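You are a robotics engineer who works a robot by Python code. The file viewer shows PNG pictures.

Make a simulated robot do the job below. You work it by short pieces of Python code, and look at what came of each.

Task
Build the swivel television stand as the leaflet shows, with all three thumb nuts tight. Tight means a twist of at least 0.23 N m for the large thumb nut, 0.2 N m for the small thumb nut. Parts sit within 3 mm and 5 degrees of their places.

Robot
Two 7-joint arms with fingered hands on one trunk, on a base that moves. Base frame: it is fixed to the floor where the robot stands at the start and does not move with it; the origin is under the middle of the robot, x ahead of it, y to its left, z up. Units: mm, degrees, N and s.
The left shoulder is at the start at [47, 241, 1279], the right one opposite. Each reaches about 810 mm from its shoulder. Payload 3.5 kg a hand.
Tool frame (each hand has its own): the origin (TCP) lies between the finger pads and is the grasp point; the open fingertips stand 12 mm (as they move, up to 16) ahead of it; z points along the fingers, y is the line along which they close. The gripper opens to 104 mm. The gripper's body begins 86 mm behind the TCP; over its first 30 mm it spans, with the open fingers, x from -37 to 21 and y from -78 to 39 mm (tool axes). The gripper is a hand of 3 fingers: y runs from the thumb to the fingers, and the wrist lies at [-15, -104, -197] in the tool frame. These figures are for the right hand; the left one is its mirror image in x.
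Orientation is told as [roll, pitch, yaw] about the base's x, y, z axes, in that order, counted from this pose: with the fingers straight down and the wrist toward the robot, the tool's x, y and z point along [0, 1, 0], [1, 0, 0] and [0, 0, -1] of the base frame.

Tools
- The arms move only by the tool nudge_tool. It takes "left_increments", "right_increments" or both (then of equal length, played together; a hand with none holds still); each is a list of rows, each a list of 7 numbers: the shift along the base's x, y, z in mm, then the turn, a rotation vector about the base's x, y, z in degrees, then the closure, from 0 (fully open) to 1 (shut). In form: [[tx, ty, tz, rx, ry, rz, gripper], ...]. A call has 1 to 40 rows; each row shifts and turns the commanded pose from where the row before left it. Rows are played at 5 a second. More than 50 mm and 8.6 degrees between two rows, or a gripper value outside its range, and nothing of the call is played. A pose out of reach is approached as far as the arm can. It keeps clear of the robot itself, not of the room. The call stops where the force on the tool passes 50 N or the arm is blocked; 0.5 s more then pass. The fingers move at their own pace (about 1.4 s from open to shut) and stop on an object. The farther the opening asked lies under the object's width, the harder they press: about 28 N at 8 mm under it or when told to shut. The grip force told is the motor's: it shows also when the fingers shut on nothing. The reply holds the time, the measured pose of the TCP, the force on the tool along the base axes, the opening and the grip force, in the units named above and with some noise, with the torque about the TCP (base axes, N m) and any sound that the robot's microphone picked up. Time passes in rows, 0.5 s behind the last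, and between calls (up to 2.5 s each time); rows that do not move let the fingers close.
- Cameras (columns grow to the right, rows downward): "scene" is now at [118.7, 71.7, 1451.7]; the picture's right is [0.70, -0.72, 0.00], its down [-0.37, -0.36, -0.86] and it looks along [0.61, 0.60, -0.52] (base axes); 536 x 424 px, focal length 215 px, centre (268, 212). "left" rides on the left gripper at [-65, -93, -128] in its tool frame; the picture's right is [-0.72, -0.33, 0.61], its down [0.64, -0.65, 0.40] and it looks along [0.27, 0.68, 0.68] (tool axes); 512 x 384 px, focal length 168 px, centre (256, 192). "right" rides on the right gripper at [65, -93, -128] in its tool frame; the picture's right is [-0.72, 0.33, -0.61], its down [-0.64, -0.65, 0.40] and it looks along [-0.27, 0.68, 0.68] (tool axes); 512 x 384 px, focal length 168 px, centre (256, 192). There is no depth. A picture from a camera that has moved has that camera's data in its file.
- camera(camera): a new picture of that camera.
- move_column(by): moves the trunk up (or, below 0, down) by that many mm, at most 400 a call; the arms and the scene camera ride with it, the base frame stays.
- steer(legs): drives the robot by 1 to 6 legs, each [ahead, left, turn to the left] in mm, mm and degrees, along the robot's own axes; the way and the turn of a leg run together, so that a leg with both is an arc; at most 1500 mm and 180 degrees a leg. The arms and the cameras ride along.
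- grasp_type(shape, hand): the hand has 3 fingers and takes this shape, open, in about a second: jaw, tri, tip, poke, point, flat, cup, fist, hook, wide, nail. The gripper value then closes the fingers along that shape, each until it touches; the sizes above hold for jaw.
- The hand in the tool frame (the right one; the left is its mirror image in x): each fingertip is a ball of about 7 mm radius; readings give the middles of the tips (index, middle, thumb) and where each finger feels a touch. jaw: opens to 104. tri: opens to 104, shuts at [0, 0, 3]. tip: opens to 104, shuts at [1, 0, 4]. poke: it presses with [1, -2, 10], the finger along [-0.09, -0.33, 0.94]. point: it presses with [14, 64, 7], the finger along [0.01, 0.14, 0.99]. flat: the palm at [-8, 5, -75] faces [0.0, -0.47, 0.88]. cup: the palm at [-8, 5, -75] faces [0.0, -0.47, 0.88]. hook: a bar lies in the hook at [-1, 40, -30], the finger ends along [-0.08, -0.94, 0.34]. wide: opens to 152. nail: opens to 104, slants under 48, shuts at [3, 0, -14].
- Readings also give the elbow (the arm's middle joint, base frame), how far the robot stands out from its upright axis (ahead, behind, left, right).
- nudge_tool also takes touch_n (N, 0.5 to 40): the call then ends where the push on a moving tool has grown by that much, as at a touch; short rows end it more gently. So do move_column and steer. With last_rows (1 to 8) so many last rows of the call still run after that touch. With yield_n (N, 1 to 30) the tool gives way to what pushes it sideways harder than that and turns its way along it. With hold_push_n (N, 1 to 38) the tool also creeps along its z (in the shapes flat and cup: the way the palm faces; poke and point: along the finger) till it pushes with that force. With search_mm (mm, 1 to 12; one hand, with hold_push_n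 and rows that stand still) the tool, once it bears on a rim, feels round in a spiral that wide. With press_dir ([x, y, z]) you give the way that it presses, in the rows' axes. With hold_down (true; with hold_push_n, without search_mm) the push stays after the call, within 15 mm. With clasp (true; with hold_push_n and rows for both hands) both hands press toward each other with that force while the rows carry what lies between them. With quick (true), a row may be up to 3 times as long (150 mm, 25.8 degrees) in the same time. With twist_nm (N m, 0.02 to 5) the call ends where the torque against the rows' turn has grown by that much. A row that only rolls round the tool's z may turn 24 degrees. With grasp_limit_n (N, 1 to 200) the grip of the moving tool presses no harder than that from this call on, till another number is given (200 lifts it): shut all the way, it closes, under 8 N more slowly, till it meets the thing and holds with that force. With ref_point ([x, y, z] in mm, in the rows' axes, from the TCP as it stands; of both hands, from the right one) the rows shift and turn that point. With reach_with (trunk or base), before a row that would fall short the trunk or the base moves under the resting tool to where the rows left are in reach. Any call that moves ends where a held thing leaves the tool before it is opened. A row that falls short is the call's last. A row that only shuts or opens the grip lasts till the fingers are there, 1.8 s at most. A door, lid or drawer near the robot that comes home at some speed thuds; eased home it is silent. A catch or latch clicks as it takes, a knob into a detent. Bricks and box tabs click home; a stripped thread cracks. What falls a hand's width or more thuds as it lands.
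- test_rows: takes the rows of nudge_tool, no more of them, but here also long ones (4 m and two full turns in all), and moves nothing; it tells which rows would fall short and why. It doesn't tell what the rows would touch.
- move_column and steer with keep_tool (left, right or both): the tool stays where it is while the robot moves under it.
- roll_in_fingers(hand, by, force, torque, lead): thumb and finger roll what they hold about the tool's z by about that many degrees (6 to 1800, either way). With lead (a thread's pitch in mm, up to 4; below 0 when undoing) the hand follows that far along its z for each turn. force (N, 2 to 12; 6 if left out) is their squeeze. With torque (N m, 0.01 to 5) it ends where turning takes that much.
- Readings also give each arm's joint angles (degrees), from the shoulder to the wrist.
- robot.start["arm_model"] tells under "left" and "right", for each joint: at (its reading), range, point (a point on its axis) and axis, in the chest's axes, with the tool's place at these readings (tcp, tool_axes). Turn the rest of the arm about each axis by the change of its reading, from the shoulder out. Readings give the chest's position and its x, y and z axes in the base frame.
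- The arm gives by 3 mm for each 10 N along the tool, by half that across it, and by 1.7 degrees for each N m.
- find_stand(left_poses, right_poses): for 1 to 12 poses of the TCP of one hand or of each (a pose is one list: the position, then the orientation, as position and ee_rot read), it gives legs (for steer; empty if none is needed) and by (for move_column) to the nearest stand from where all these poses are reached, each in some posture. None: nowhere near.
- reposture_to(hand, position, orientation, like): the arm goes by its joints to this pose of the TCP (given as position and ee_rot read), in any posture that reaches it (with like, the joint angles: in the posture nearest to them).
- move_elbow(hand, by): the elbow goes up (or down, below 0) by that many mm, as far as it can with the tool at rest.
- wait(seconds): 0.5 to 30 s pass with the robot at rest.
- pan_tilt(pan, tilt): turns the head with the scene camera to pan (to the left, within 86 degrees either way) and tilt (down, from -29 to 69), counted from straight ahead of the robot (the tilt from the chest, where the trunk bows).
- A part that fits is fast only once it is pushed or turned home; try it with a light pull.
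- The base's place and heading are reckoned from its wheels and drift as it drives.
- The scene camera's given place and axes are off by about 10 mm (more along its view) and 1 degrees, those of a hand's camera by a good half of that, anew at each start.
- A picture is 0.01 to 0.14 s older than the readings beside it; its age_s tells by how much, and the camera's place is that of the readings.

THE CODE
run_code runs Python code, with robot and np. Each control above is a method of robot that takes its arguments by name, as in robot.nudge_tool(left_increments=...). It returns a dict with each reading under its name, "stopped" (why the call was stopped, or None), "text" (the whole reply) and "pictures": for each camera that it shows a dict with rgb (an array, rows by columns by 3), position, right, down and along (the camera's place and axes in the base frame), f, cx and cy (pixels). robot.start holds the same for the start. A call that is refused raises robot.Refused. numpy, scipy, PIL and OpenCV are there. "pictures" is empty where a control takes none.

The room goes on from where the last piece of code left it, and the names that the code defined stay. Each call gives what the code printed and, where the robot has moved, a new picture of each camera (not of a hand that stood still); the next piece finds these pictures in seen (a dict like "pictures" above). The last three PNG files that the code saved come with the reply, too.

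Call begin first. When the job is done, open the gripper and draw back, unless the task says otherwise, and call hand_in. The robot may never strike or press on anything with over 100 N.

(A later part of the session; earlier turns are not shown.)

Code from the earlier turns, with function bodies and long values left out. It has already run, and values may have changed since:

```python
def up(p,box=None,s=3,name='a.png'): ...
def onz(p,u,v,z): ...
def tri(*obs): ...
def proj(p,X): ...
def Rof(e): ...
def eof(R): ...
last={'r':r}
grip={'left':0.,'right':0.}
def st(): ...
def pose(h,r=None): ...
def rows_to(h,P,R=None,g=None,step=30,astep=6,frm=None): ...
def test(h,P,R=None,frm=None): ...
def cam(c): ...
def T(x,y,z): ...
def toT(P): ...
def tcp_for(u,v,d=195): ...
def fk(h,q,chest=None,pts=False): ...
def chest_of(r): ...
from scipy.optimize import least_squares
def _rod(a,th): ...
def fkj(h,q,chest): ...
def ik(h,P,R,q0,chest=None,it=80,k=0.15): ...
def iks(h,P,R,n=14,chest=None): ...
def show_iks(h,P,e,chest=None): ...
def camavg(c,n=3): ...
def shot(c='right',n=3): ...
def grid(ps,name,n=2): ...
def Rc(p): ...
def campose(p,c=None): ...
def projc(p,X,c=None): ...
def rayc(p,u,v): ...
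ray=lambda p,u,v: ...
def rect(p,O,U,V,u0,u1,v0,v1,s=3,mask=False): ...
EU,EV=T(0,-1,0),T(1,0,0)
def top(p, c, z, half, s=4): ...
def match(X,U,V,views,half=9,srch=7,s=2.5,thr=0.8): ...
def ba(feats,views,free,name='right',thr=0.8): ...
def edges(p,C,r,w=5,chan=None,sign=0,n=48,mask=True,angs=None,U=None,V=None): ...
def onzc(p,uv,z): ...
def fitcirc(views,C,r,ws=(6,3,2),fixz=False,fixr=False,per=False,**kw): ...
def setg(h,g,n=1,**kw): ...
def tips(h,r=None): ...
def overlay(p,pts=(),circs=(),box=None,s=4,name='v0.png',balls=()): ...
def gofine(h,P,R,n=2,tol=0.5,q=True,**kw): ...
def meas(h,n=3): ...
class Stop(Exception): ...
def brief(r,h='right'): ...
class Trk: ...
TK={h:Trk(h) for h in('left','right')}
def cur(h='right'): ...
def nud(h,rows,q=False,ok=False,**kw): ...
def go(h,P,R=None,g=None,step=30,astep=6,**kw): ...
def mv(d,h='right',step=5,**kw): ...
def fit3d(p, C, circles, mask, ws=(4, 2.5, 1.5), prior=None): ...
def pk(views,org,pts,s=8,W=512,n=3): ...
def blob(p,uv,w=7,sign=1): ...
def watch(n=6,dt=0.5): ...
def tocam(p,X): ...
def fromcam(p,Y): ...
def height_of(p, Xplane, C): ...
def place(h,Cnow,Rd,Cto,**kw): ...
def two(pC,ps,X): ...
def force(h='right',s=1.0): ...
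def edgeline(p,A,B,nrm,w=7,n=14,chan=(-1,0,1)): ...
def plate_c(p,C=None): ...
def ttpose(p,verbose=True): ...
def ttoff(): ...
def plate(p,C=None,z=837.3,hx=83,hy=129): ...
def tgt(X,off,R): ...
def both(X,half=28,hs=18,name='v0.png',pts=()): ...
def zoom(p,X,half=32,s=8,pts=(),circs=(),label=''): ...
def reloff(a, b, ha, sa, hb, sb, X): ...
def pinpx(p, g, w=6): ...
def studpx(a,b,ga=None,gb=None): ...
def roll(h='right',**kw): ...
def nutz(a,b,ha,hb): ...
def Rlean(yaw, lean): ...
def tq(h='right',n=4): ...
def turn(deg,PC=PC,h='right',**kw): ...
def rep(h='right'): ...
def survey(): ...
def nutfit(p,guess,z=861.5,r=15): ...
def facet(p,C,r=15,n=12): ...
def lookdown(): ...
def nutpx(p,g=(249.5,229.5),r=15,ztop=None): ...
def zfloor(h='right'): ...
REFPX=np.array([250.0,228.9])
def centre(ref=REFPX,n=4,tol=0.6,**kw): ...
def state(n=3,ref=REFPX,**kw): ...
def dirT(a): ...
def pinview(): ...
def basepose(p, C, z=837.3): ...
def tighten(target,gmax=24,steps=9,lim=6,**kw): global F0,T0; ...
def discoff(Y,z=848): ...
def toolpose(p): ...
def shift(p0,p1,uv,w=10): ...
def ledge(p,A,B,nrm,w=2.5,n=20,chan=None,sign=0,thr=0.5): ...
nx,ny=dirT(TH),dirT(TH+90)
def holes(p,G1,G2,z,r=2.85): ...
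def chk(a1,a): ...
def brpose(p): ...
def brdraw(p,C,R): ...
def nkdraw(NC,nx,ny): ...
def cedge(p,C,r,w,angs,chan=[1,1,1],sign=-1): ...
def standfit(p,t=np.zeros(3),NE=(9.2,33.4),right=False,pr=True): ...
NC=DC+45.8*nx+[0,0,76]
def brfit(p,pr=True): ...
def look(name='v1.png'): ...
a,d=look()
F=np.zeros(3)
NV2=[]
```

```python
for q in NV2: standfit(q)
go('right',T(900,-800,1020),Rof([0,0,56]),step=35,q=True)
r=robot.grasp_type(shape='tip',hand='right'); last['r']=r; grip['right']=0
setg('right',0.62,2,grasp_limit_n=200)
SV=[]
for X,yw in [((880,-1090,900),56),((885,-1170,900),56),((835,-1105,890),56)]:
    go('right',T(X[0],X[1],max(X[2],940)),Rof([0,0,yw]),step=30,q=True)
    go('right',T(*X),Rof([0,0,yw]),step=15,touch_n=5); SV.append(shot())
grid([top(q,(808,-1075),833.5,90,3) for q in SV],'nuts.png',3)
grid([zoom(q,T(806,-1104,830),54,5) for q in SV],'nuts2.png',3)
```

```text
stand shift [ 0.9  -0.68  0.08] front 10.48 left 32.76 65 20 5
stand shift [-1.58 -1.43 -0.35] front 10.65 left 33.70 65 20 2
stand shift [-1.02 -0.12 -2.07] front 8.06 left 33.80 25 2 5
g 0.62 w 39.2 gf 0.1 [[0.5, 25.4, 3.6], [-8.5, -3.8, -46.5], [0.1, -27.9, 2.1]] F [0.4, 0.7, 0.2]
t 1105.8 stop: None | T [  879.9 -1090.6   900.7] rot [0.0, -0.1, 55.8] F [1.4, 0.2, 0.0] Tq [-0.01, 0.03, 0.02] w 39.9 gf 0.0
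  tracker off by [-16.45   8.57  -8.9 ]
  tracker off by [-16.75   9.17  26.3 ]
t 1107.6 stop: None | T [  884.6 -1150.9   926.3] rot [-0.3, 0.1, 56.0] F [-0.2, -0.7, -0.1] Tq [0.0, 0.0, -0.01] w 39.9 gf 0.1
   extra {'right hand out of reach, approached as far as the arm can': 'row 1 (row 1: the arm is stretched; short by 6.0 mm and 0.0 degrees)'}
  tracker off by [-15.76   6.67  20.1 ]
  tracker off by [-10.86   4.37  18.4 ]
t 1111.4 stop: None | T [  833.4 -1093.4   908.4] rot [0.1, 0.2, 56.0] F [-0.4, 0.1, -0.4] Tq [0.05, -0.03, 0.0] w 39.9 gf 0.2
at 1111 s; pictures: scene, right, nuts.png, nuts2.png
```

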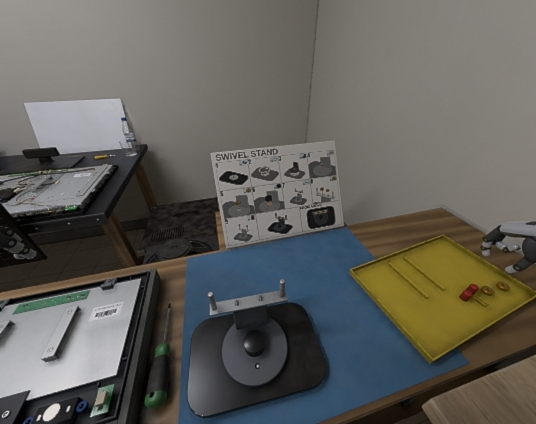

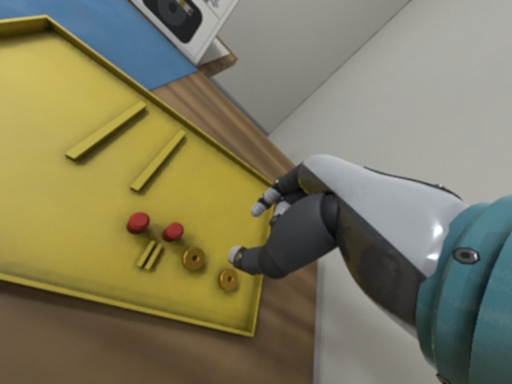

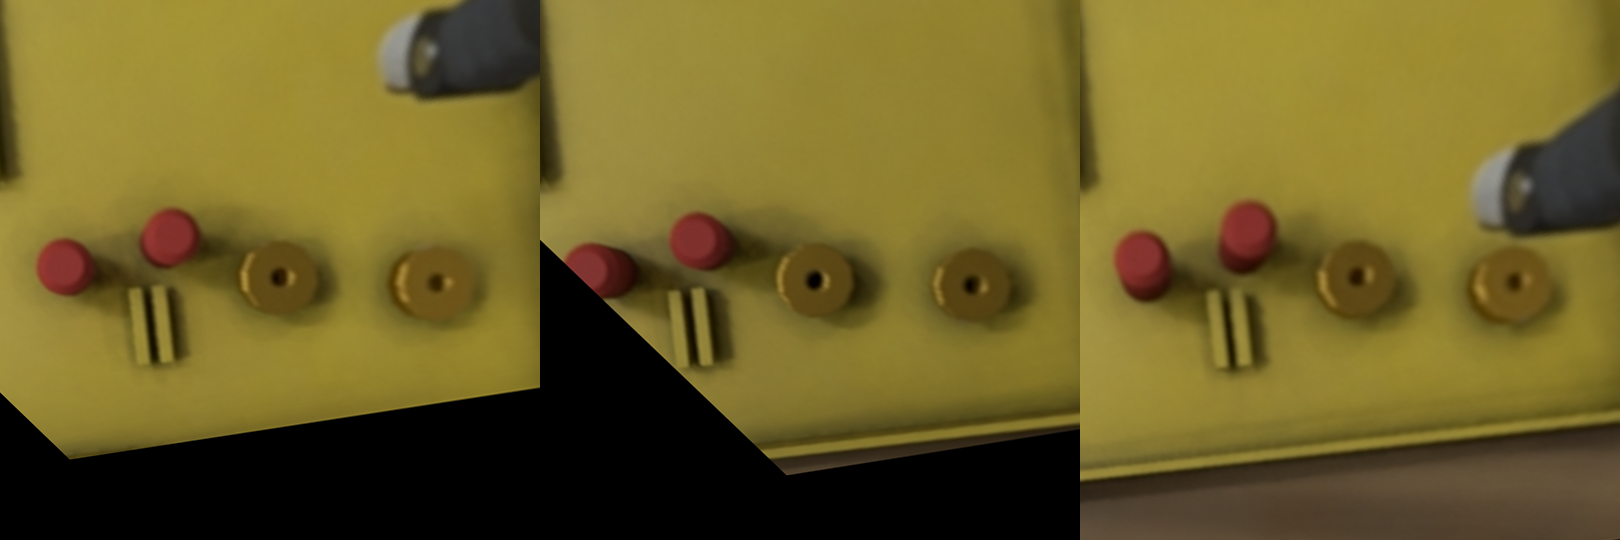

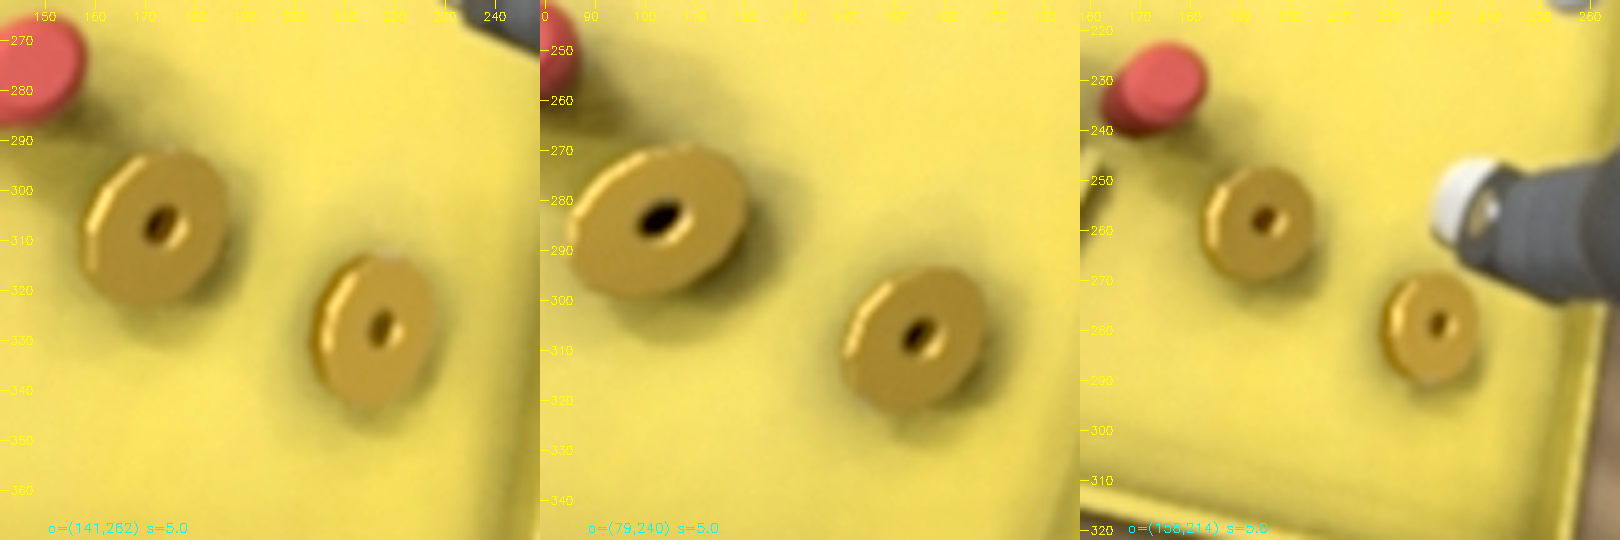

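```python
r=robot.wait(seconds=0.5); last['r']=r; TK['right'].reset(r); brief(r)
NT=[]
for g_ in [(805.5,-1077.5),(803.5,-1129.5)]:
    X,r_=fitcirc(SV,T(*g_,833.5),2.9,ws=(2,1.5),chan=[1,1,0],sign=1,mask=False,per=True)
    X2,r2=fitcirc(SV,X,12.3,ws=(3,2),chan=[0,1,0],sign=1,mask=False,per=True,angs=np.r_[-70:130:6])
    NT.append(X2)
for X in NT:
    for yw in (26,56,66):
        print(yw,end=' '); test('right',np.r_[X[:2],837],[0,0,yw],cur())
```

```text
t 1111.9 stop: None | T [  833.4 -1093.4   908.6] rot [0.1, 0.2, 55.8] F [0.3, -0.8, 0.0] Tq [-0.01, -0.01, 0.01] w 39.9 gf 0.1
   extra {'right_mean force': [0.05, -0.19, -0.12]}
circle [  804.86 -1076.48   837.28] r 2.62 n 144 views 3 mad 0.23
     [  805.39 -1076.88] 2.69 48
     [  804.57 -1076.45] 2.66 48
     [  804.78 -1076.19] 2.61 48
circle [  803.69 -1078.2    834.6 ] r 13.78 n 101 views 3 mad 0.33
     [  803.92 -1078.43] 13.83 34
     [  803.65 -1078.66] 13.37 33
     [  803.32 -1077.45] 14.11 34
circle [  803.31 -1128.26   836.45] r 2.54 n 144 views 3 mad 0.12
     [  803.58 -1128.47] 2.6 48
     [  803.13 -1128.24] 2.6 48
     [  803.23 -1128.05] 2.44 48
circle [  802.19 -1130.5    833.51] r 13.80 n 97 views 3 mad 0.38
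     [  802.41 -1130.79] 13.94 29
     [  802.26 -1130.86] 13.4 34
     [  801.9  -1129.75] 14.09 34
26 56 66 26 56 66
at 1112 s; pictures: scene
```

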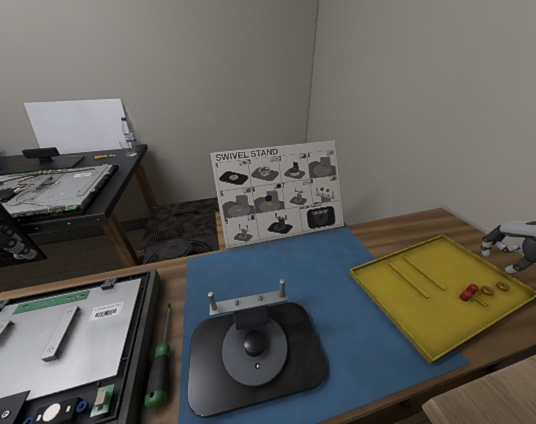

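```python
NT=[]
CH=[1,-1.15,0]
for g_ in [(805,-1077),(803.3,-1128.7)]:
    X2,r2=fitcirc(SV,T(*g_,835),12.3,ws=(3,2),chan=CH,sign=-1,mask=False,per=True,angs=np.r_[-60:110:5])
    X3,r3=fitcirc(SV[1:2],X2,r2,ws=(3,2),chan=CH,sign=-1,mask=False,fixz=True,angs=np.r_[0:360:5])
    NT.append(X2)
    for q in SV[:2]:
        C,_=fitcirc([q],X2,r2,ws=(2,),chan=CH,sign=-1,mask=False,fixz=True,fixr=True,angs=np.r_[0:360:5])
        e=np.array(edges(q,C,r2,2,CH,-1,mask=False,angs=np.r_[0:360:3])); Q=onzc(q,e,C[2])-C
        th=np.arctan2(Q[:,1],Q[:,0]); rr=np.hypot(Q[:,0],Q[:,1]); out={}
        for n in (8,10,12,14,16):
            A=np.c_[np.ones_like(th),np.cos(th),np.sin(th),np.cos(2*th),np.sin(2*th),np.cos(n*th),np.sin(n*th)]; c=np.linalg.lstsq(A,rr,rcond=None)[0]
            out[n]=(round(float(np.hypot(c[5],c[6])),3),round(float(np.degrees(np.arctan2(c[6],c[5]))/n),1))
        print(out)
for X in NT:
    for yw in (26,56,66):
        print(yw,test('right',np.r_[X[:2],837],[0,0,yw],cur())[:200])
grid([top(q,(805,-1077),835,20,12) for q in SV],'nuts.png',3)
```

```text
circle [  804.88 -1077.23   835.92] r 12.21 n 69 views 3 mad 0.38
     [  805.37 -1077.71] 12.12 25
     [  804.42 -1077.26] 12.26 21
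     [  804.73 -1076.66] 12.38 23
circle [  804.54 -1077.17   835.92] r 12.19 n 56 views 1 mad 0.30
circle [  805.31 -1076.92   835.92] r 12.21 n 55 views 1 mad 0.29
{8: (0.05, 19.5), 10: (0.057, -14.4), 12: (0.038, -11.4), 14: (0.052, -7.6), 16: (0.046, -9.3)}
circle [  804.54 -1077.21   835.92] r 12.21 n 55 views 1 mad 0.28
{8: (0.085, 7.4), 10: (0.035, -7.0), 12: (0.132, -6.7), 14: (0.037, -1.6), 16: (0.037, -3.4)}
circle [  803.14 -1129.06   835.55] r 12.33 n 82 views 3 mad 0.25
     [  803.72 -1129.56] 12.03 34
     [  802.66 -1128.69] 12.66 19
     [  802.63 -1128.56] 12.83 29
circle [  803.14 -1127.81   835.55] r 12.58 n 57 views 1 mad 0.43
circle [  803.58 -1128.95   835.55] r 12.33 n 59 views 1 mad 0.28
{8: (0.095, 11.8), 10: (0.059, 13.0), 12: (0.035, 12.4), 14: (0.058, -1.3), 16: (0.007, -10.7)}
circle [  803.04 -1128.62   835.55] r 12.33 n 50 views 1 mad 0.24
{8: (0.089, -14.7), 10: (0.2, -15.9), 12: (0.111, 6.1), 14: (0.09, 2.8), 16: (0.11, -4.8)}
26 every row is in reach
right fingertips at the last pose, as now bent (base frame): [[1358.0, 171.0, 831.0], [1334.0, 150.0, 882.0], [1309.0, 147.0, 832.0]]
56 every row is in reach
right fingertips at the last pose, as now bent (base frame): [[1349.0, 182.0, 831.0], [1339.0, 151.0, 882.0], [1319.0, 136.0, 832.0]]
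66 every row is in reach
right fingertips at the last pose, as now bent (base frame): [[1345.0, 184.0, 831.0], [1341.0, 152.0, 882.0], [1323.0, 134.0, 832.0]]
26 every row is in reach
right fingertips at the last pose, as now bent (base frame): [[1402.0, 144.0, 831.0], [1378.0, 122.0, 882.0], [1353.0, 120.0, 832.0]]
56 every row is in reach
right fingertips at the last pose, as now bent (base frame): [[1393.0, 154.0, 831.0], [1383.0, 124.0, 882.0], [1363.0, 109.0, 832.0]]
66 every row is in reach
right fingertips at the last pose, as now bent (base frame): [[1389.0, 157.0, 831.0], [1385.0, 125.0, 882.0], [1367.0, 106.0, 832.0]]
at 1112 s; pictures: scene, nuts.png
```

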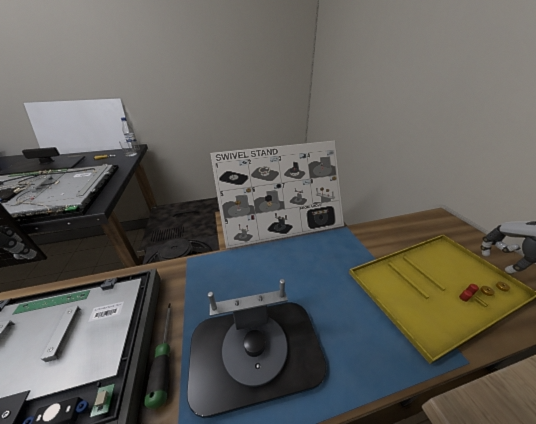

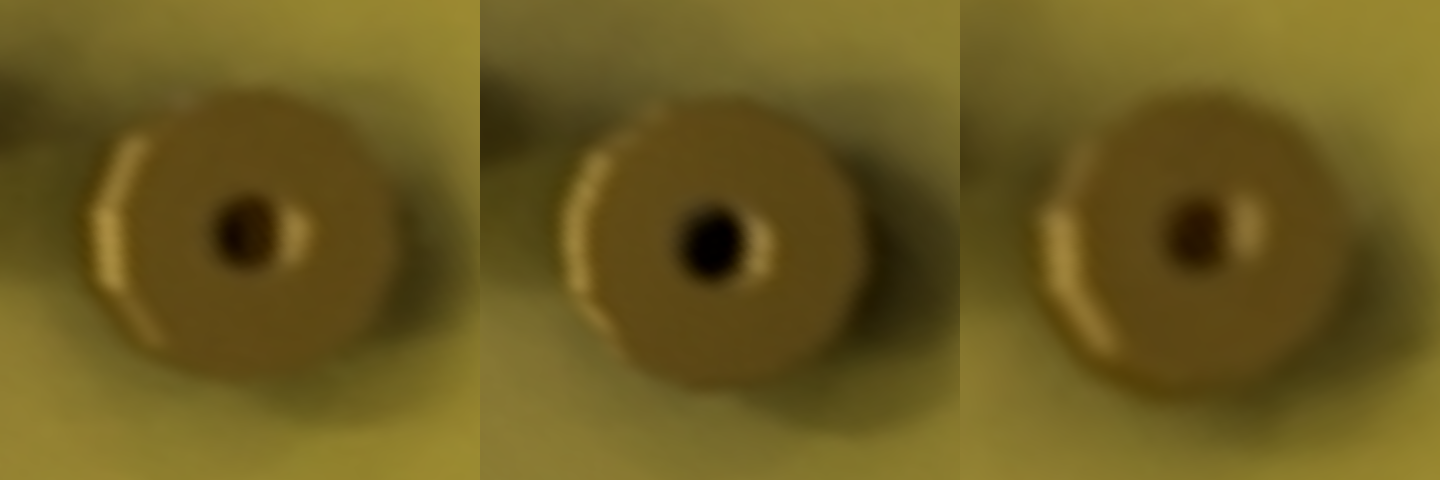

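```python
def snut(p,G,z,r=12.1,ch=CH,span=100):
    d=G-campose(p)[0]; a0=np.degrees(np.arctan2(d@EV,d@EU)); C=np.r_[G[:2],z]
    for w in (4,2.5,1.5):
        e=np.array(edges(p,C,r,w,ch,-1,mask=False,angs=a0+np.arange(-span,span,4))); Q=onzc(p,e,z)[:,:2]
        s=least_squares(lambda y:np.linalg.norm(Q-y,axis=1)-r,C[:2],loss='cauchy',f_scale=0.3); C=np.r_[s.x,z]
    return C
R=Rof([0,0,66]); P=tgt(NT[0],[0.3,-1.2,0],R); P[2]=880
go('right',P,R,step=15,q=True)
P[2]=850; go('right',P,R,step=6,touch_n=3); force(s=0.6)
a=shot(); b=shot('scene',3)
C=snut(a,NT[0],835.7); P_,R_=pose('right'); print('tool',(C-P_)@R_,toT(C),projc(a,C))
grid([zoom(a,C,40,9,circs=[(C,12.1),(C,2.6)]),zoom(b,C,24,15)],'n1.png')
```

```text
t 1114.7 stop: None | T [  807.7 -1075.    849.1] rot [0.2, 0.1, 66.1] F [0.0, -0.1, 0.2] Tq [-0.03, -0.01, -0.01] w 39.9 gf 0.1
  F(T) [ 0.   -0.07 -0.26] Tq(T) [-0.01  0.    0.01] pos [  805.2 -1075.8   848.4] w 39.9
tool [-1.57  0.12 12.7 ] [  805.46 -1077.36   835.7 ] [242.07 233.19]
at 1115 s; pictures: scene, right, n1.png
```

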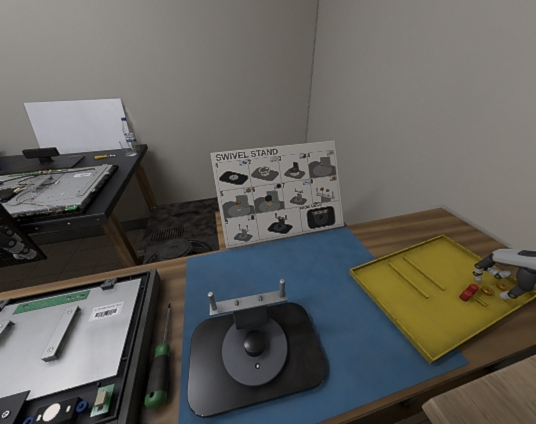

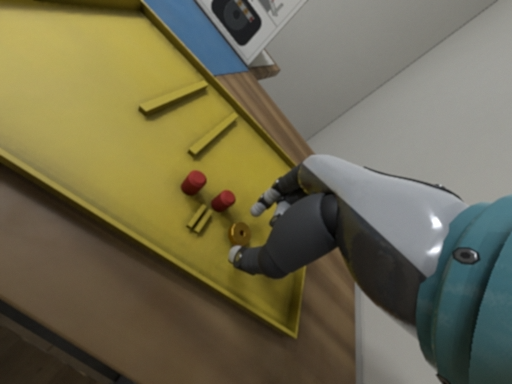

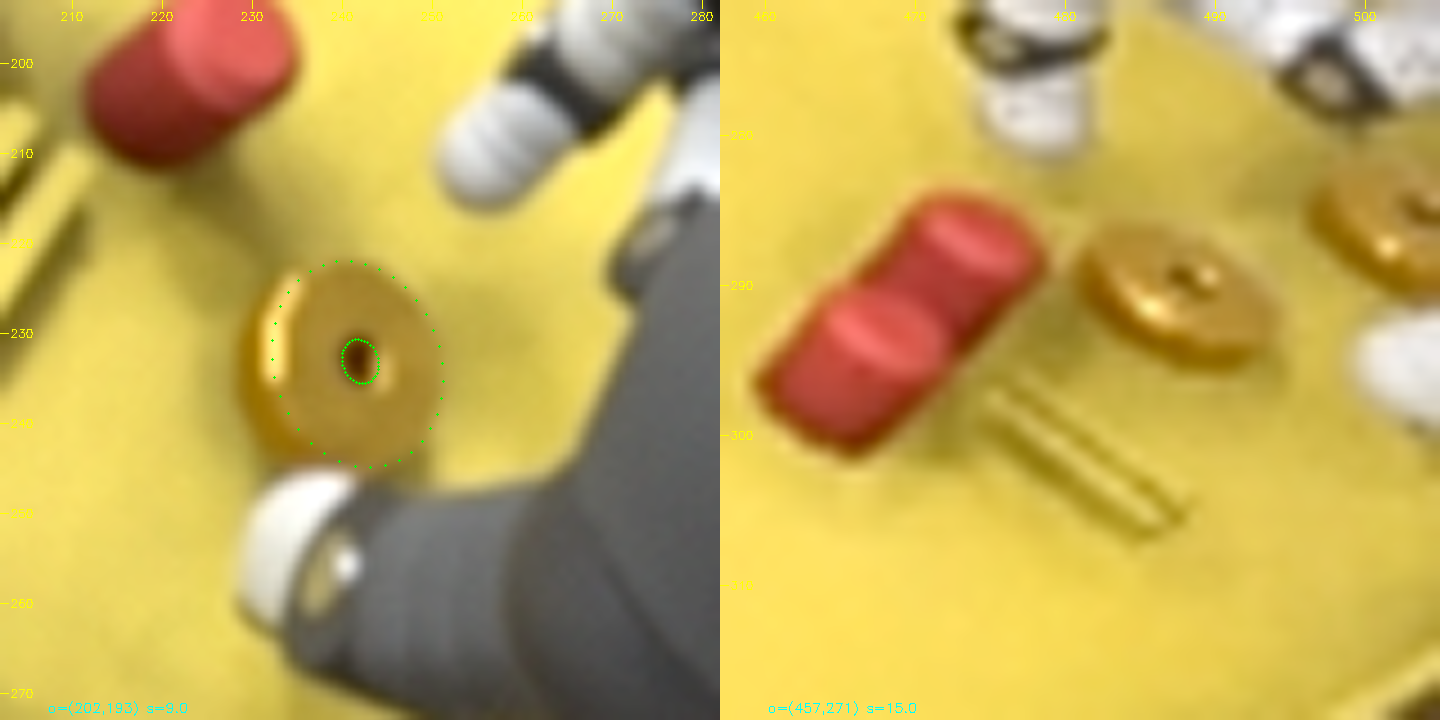

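```python
P_,R_=pose('right'); CNM=R_.T@Rc(a)
def totool(p,X):
    R=Rc(p)@CNM.T; return (X-p['position'])@R+np.array([65,-93,-128.])
def fromtool(p,x):
    R=Rc(p)@CNM.T; return p['position']+R@(np.array(x,float)-[65,-93,-128.])
print(REFPX,totool(a,onzc(a,REFPX,campose(a)[0][2]-131.5)[0]), totool(a,C), campose(a)[0]-a['position'])
mv(cur()[1]@np.array([-1.2,0.3,0])*[1,1,0]+[0,0,-8],step=2.5,touch_n=3); 
zfloor()
print(last['r'].get('right_touch'))
a=shot(); C=snut(a,NT[0],835.7); print('tool',totool(a,C),projc(a,C))
grid([zoom(a,C,40,9,circs=[(C,12.1),(C,2.6)])],'n1.png',1)
```

```text
[250.  228.9] [ 0.72 -0.88 -0.28] [-0.44 -0.79 15.23] [0.32 2.98 3.5 ]
t 1116.6 stop: None | T [  807.  -1076.8   840.3] rot [0.1, 0.1, 66.1] F [0.3, -0.3, 0.2] Tq [0.03, 0.0, -0.03] w 39.9 gf 0.1
  F(T) [ 0.17 -0.07  0.1 ] Tq(T) [-0.01  0.   -0.03] pos [  807.1 -1076.7   840.3] w 39.9
  F(T) [-0.13  0.53  0.05] Tq(T) [0.01 0.01 0.06] pos [  805.6 -1077.1   839.5] w 39.9
  F(T) [ 0.31 -0.16  0.04] Tq(T) [ 0.02  0.01 -0.01] pos [  807.1 -1077.6   837.8] w 39.9
  F(T) [-0.06 -0.04  0.33] Tq(T) [-0.03 -0.01 -0.02] pos [  806.8 -1077.1   837.8] w 39.9
  F(T) [0.14 0.01 0.2 ] Tq(T) [0.   0.   0.01] pos [  806.8 -1077.1   837.8] w 39.9
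  F(T) [0.06 0.09 0.28] Tq(T) [ 0.01 -0.02 -0.05] pos [  806.7 -1077.4   836.2] w 39.9
  F(T) [-0.01 -0.65  1.42] Tq(T) [ 0.02 -0.05 -0.03] pos [  806.1 -1076.5   835.7] w 39.7
[[3.5, 28.0, 11.9], None, None]
tool [-0.12 -0.46  2.78] [248.93 229.82]
at 1124 s; pictures: scene, right, n1.png
```

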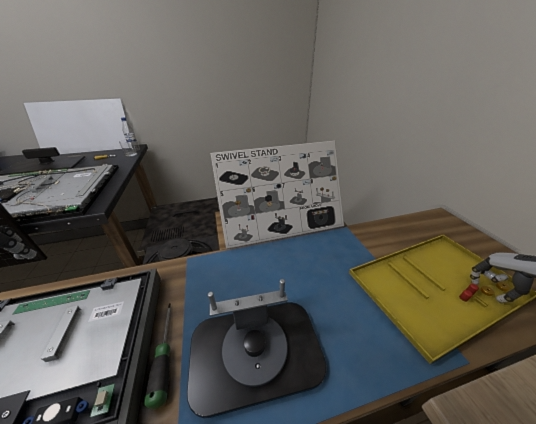

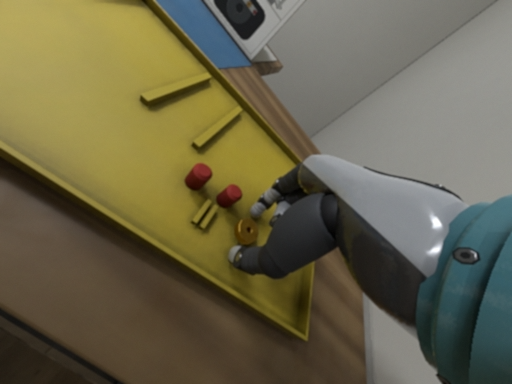

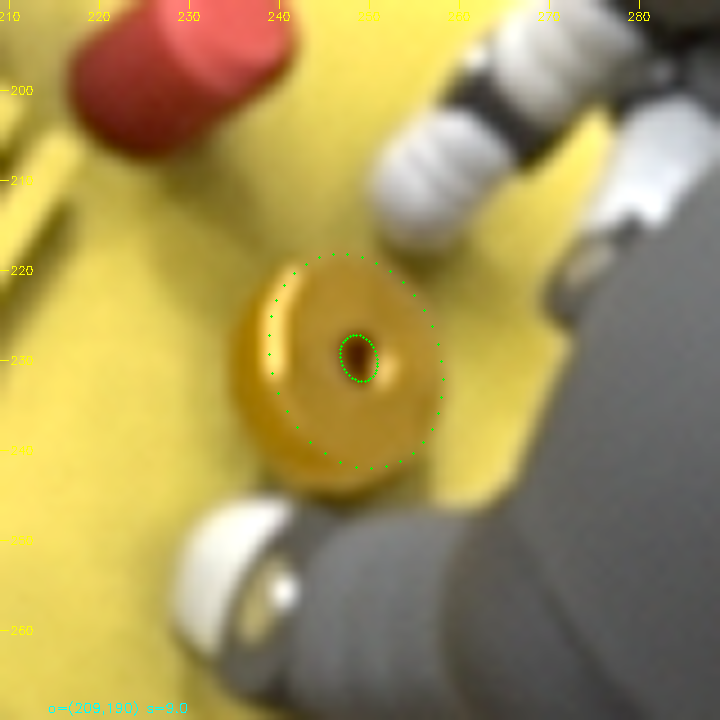

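```python
mv([0,0,0.4],q=True); force(s=0.5)
r=setg('right',0.92,5,grasp_limit_n=6); print(r.get('right_touch'))
a0=shot(); force(s=0.6)
r=mv([0,0,8],step=2); print(r.get('right_touch')); force()
a1=shot()
C0=snut(a0,NT[0],835.7); x0=totool(a0,C0); print(x0,projc(a0,C0))
G=fromtool(a1,x0); C1=snut(a1,G,G[2]); print(totool(a1,C1),projc(a1,C1))
grid([zoom(a0,(248,229),30,12),zoom(a1,(248,229),30,12)],'n1.png')
```

```text
F(T) [-0.14 -0.6   1.18] Tq(T) [-0.01 -0.03 -0.03] pos [  806.1 -1076.4   835.7] w 39.7
g 0.92 w 22.3 gf 5.8 [[1.1, 17.3, 4.0], [-8.9, -2.9, -57.5], [0.2, -16.5, 1.7]] F [-0.1, -1.0, 1.5]
[[1.6, 12.2, 4.4], None, [-0.1, -10.5, 1.4]]
  F(T) [-0.18  0.44  0.04] Tq(T) [0.03 0.02 0.  ] pos [  808.  -1076.5   834.6] w 22.3
t 1127.8 stop: None | T [  806.4 -1077.2   843.8] rot [0.2, 0.1, 66.1] F [0.1, 0.1, -0.1] Tq [-0.02, -0.01, -0.03] w 22.3 gf 5.8
   extra {'right_touch': [[1.5, 11.4, 3.7], None, [0.4, -11.3, 2.0]]}
[[1.5, 11.4, 3.7], None, [0.4, -11.3, 2.0]]
  F(T) [ 0.3   0.01 -0.09] Tq(T) [-0.02 -0.    0.01] pos [  806.5 -1077.4   843.8] w 22.3
[ 1.01 -0.67  0.91] [249.15 228.86]
[ 0.93 -0.77  0.91] [249.18 228.99]
at 1129 s; pictures: scene, right, n1.png
```

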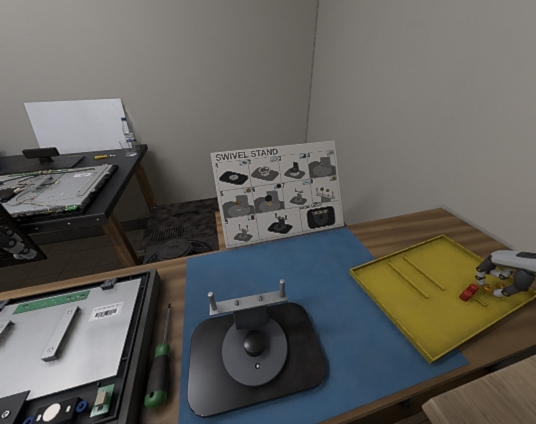

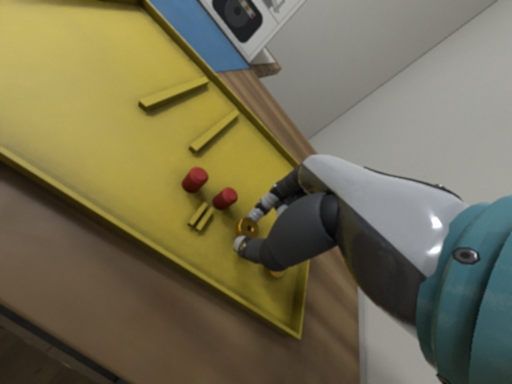

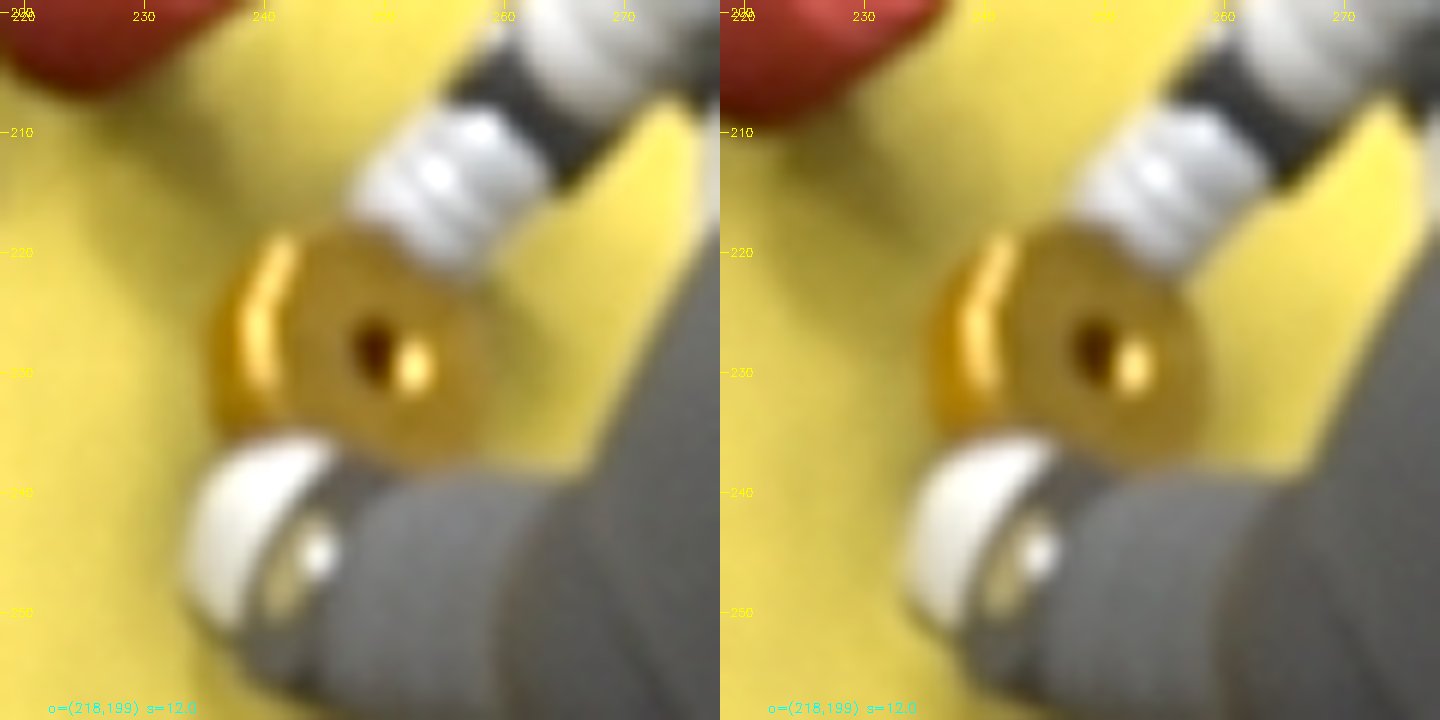

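```python
force(s=3); a1=shot(); G=fromtool(a1,x0); C1=snut(a1,G,G[2]); print(totool(a1,C1),projc(a1,C1),last['r'].get('right_touch'))
NA=a1; XN=totool(a1,C1)
P,R=cur(); go('right',P+[0,0,60],R,step=10,q=True)
go('right',T(840,-1000,1010),Rof([0,0,60]),step=20,q=True)
SR=NC-22.75*ny+[0,0,15]; SL=NC+22.75*ny+[0,0,15]
R=Rof([0,0,56]); P=tgt(SR,[XN[0],XN[1],0],R); P[2]=1010
go('right',P,R,step=25,q=True); print(last['r'].get('right_touch'))
P[2]=975; go('right',P,R,step=6,touch_n=2); force(s=0.6)
def lookn(S,name='n1.png',hn=10.5):
    a=shot(n=4); t=standfit(a,pr=False); G=fromtool(a,XN); C=snut(a,G,G[2],ch=[1,0,-1]); 
    d=C-[0,0,hn]-(S+t); o=np.array([d@nx,d@ny,d[2]]); print('nut tool',totool(a,C).round(1),'px',projc(a,C).round(1),'stand',toT(t).round(1),'nutbottom-stud',o.round(2))
    grid([zoom(a,(240,232),45,8,circs=[(C,12.1),(C,2.6),(C-[0,0,hn],2.6),(S+t,2.5),(S+t-[0,0,11],3.3),(SL+SR-S+t,2.5),(SL+SR-S+t-[0,0,11],3.3)]),zoom(a,(240,232),45,8)],name)
    return a,o
a,o=lookn(SR)
```

```text
F(T) [-0.15  0.08 -0.4 ] Tq(T) [-0.01  0.   -0.01] pos [  806.5 -1077.4   843.7] w 21.2
[ 1.32 -0.79  0.91] [248.89 228.77] [[1.2, 11.4, 4.3], None, [1.6, -10.3, 2.6]]
[[0.9, 12.0, 3.4], None, [-0.7, -10.6, 3.0]]
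t 1141.5 stop: None | T [ 881.3 -510.1  973.7] rot [-0.3, -0.2, 55.7] F [0.3, 0.1, -0.8] Tq [0.01, 0.01, 0.01] w 21.6 gf 5.9
   extra {'right_touch': [[1.1, 11.5, 4.0], None, [-0.2, -10.8, 3.6]]}
  F(T) [ 0.3 -0.1 -0.5] Tq(T) [-0.01  0.03  0.01] pos [ 881.3 -510.1  973.9] w 21.6
nut tool [ 1.4 -0.9  0.9] px [248.8 228.8] stand [ 0.   0.2 -1.8] nutbottom-stud [ 1.43 -0.24 26.75]
at 1142 s; pictures: scene, right, n1.png
```

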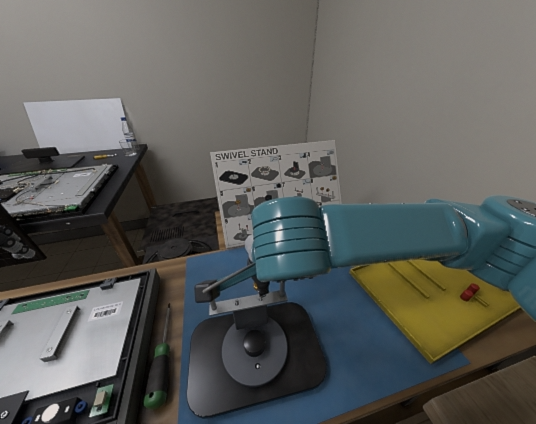

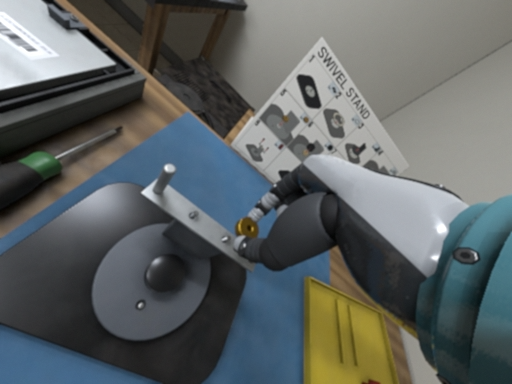

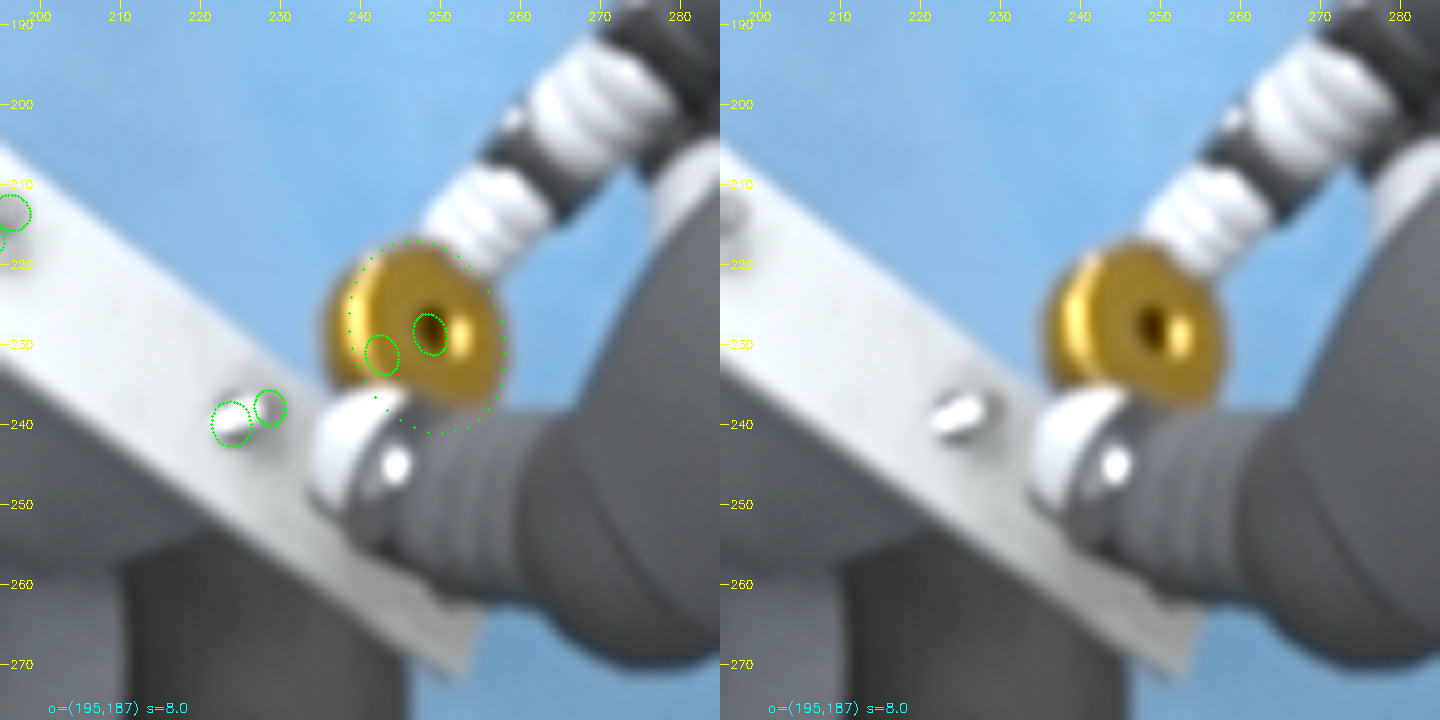

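```python
mv(-o[0]*nx-o[1]*ny+[0,0,-21],step=3,touch_n=2); force(s=0.6)
a,o=lookn(SR)
for i in range(3):
    if np.abs(o[:2]).max()<0.45: break
    mv(-0.8*o[0]*nx-0.8*o[1]*ny+[0,0,-0.7],q=True); force(s=0.5); a,o=lookn(SR)
```

```text
t 1144.1 stop: None | T [ 883.3 -509.7  954.9] rot [-0.3, -0.2, 55.7] F [0.5, -0.6, -1.4] Tq [-0.01, 0.0, -0.01] w 20.8 gf 5.5
   extra {'right_touch': [[0.0, 13.5, 3.7], None, [-0.9, -10.3, 1.8]]}
  F(T) [ 0.1   0.19 -0.6 ] Tq(T) [ 0.01 -0.03 -0.02] pos [ 883.2 -509.6  955. ] w 19.8
nut tool [ 1.  -1.   0.9] px [249.  229.1] stand [ 0.3 -1.1 -1.4] nutbottom-stud [1.37 0.58 6.6 ]
  F(T) [ 0.01  0.03 -0.58] Tq(T) [0.   0.   0.02] pos [ 879.8 -510.   953.9] w 19.8
nut tool [ 1.  -1.   0.9] px [249.1 229.1] stand [ 0.8  0.8 -2. ] nutbottom-stud [-0.46 -0.26  5.31]
  F(T) [ 0.2   0.54 -0.29] Tq(T) [ 0.   -0.02  0.01] pos [ 880.2 -509.3  952.5] w 19.8
nut tool [ 1.  -0.9  0.9] px [249.1 229.1] stand [-0.6  0.  -0.4] nutbottom-stud [-0.44 -0.41  4.23]
at 1147 s; pictures: scene, right, n1.png
```

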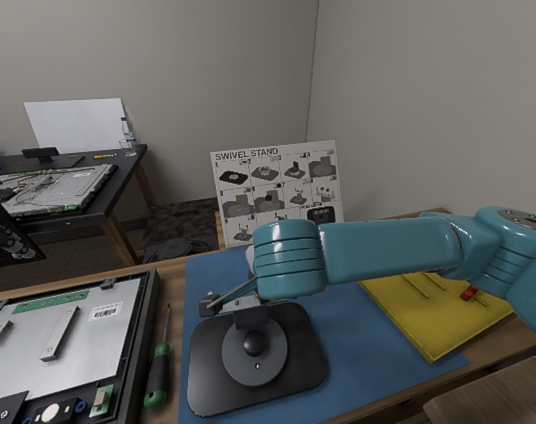

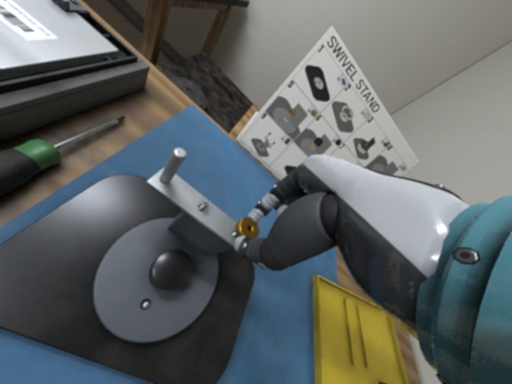

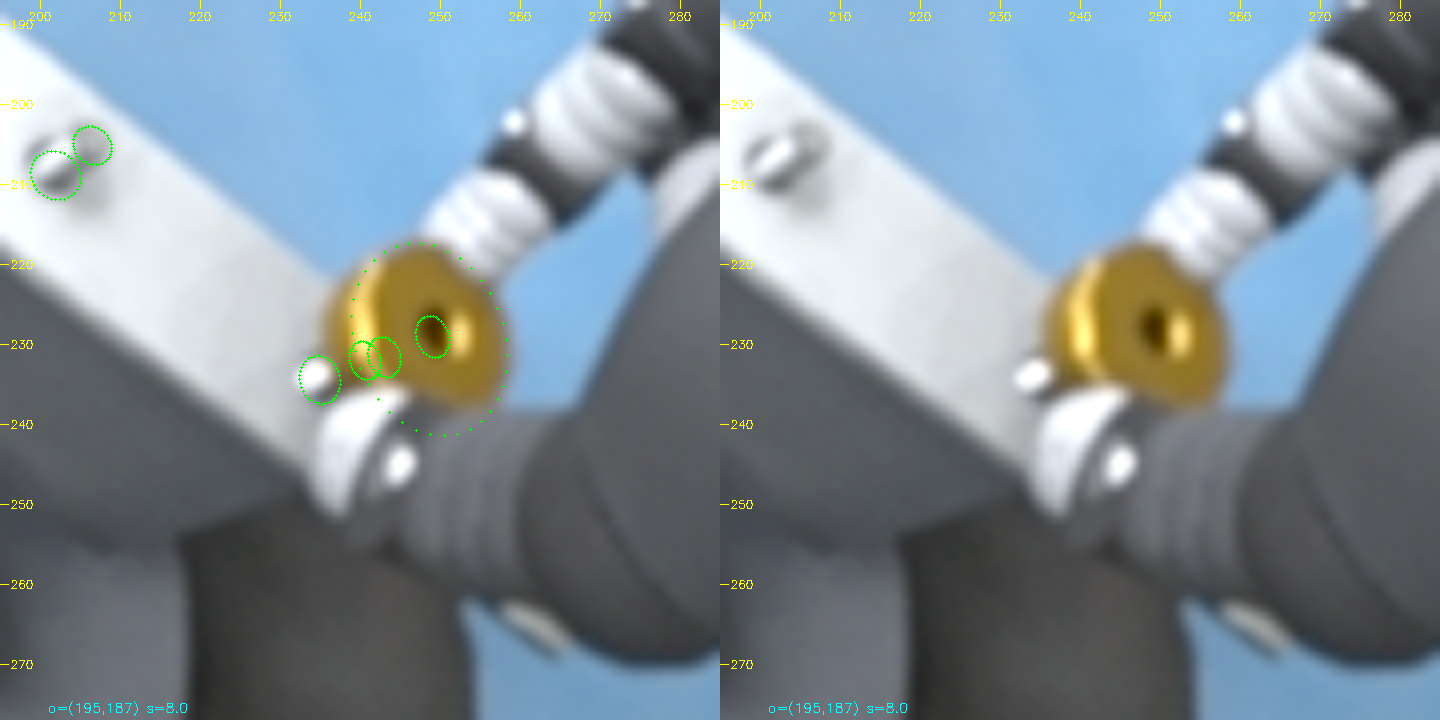

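```python
mv(0.7*nx+0.7*ny+[0,0,-1.5],q=True); force(s=0.5); a,o=lookn(SR)
for i in range(10):
    c=-(0.5*(o[0]-0.3)*nx+0.5*(o[1]-0.3)*ny) if i<3 else np.zeros(3)
    mv(c+[0,0,-1.0],q=True); F=force(s=0.7); a,o=lookn(SR)
    if F[2]>0.8 or np.hypot(F[0],F[1])>2: break
print(last['r'].get('right_touch'))
```

```text
F(T) [ 0.6   0.02 -0.14] Tq(T) [-0.02  0.01  0.  ] pos [ 880.8 -508.3  950.9] w 18.3
nut tool [ 1.5 -1.   0.9] px [248.7 228.9] stand [-1.  -0.6 -1.7] nutbottom-stud [0.78 0.91 3.14]
  F(T) [-0.61  0.2   0.19] Tq(T) [-0.04  0.02  0.  ] pos [ 879.5 -509.1  949.9] w 18.9
nut tool [ 2.4 -2.3  0.9] px [247.5 229.3] stand [ 0.3 -0.8 -2.1] nutbottom-stud [-0.86  0.84  2.19]
  F(T) [-1.5   0.37  1.29] Tq(T) [ 0.    0.01 -0.03] pos [ 881.2 -510.   948.8] w 18.9
nut tool [ 2.1 -2.2  0.9] px [247.8 229.4] stand [ 0.4 -0.8 -2.1] nutbottom-stud [-0.27  0.36  1.75]
[[0.6, 12.0, 3.2], None, [1.3, -11.9, 1.8]]
at 1150 s; pictures: scene, n1.png
```

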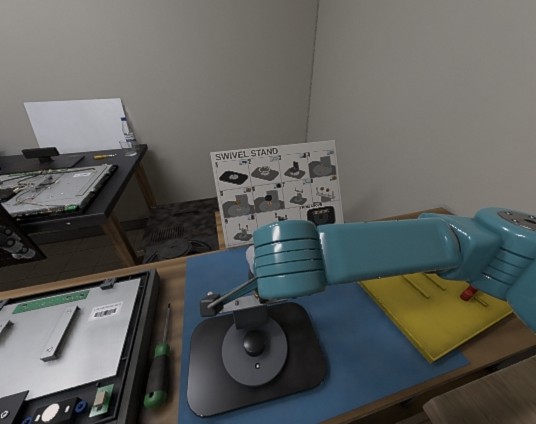

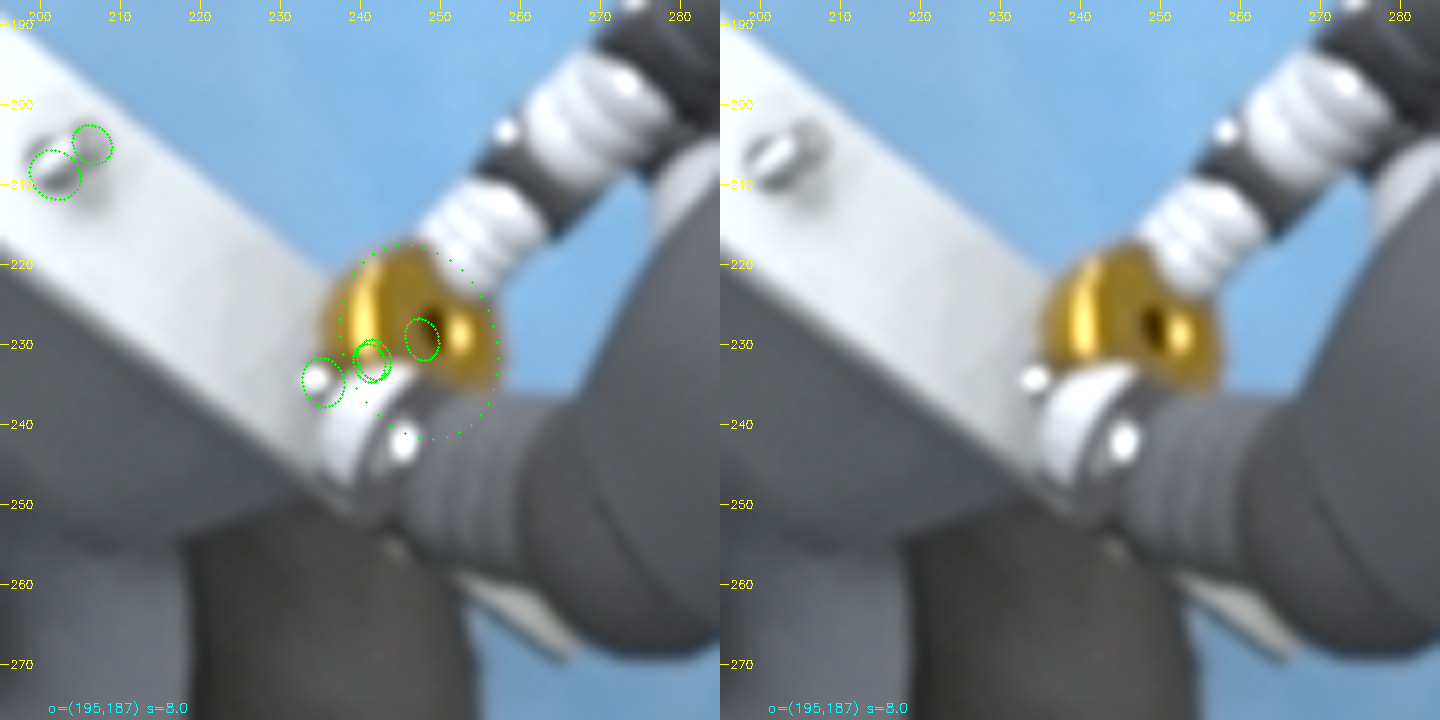

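```python
IM=[a]
for i in range(4):
    c=np.clip(F[:2]*0.35,-0.6,0.6)
    mv([c[0],c[1],-0.2 if F[2]>1.0 else -0.8],q=True); F=force(s=0.7); a,o=lookn(SR); IM.append(a)
    print(last['r'].get('right_touch'))
    if F[2]>1.2 and np.hypot(F[0],F[1])<0.7: break
grid([zoom(q,(245,229),24,10) for q in [NA]+IM],'n2.png',3)
```

```text
F(T) [-1.36 -0.11  2.07] Tq(T) [-0.02  0.06  0.01] pos [ 880.9 -510.1  948.5] w 19.3
nut tool [ 1.7 -1.2  0.9] px [248.5 228.9] stand [ 0.2  0.6 -0.8] nutbottom-stud [ 0.38 -0.27  1.52]
[[1.1, 11.3, 3.3], None, [0.7, -10.9, 2.7]]
  F(T) [-0.27 -0.1  -0.44] Tq(T) [-0.01 -0.01  0.  ] pos [ 879.2 -510.   948.1] w 19.3
nut tool [ 1.7 -0.9  0.9] px [248.6 228.7] stand [ 0.  -0.  -0.4] nutbottom-stud [-0.41  0.12  0.37]
[[1.4, 12.3, 3.2], None, [0.7, -11.9, 2.5]]
  F(T) [-0.04  0.11 -0.44] Tq(T) [-0.02  0.01  0.02] pos [ 880.4 -509.2  946.5] w 19.3
nut tool [ 1.7 -1.   0.9] px [248.5 228.7] stand [ 0.   0.4 -1.6] nutbottom-stud [-0.13  1.04 -0.92]
[[1.0, 12.4, 2.1], None, [0.3, -11.3, 2.0]]
  F(T) [ 0.09 -0.04 -0.23] Tq(T) [ 0.   -0.02 -0.03] pos [ 880.4 -509.3  946.5] w 19.3
nut tool [ 1.7 -1.   0.9] px [248.5 228.7] stand [-0.   0.4 -1.6] nutbottom-stud [-0.06  0.98 -0.91]
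[[1.6, 12.0, 3.3], None, [0.8, -11.4, 1.4]]
at 1155 s; pictures: scene, n1.png, n2.png
```

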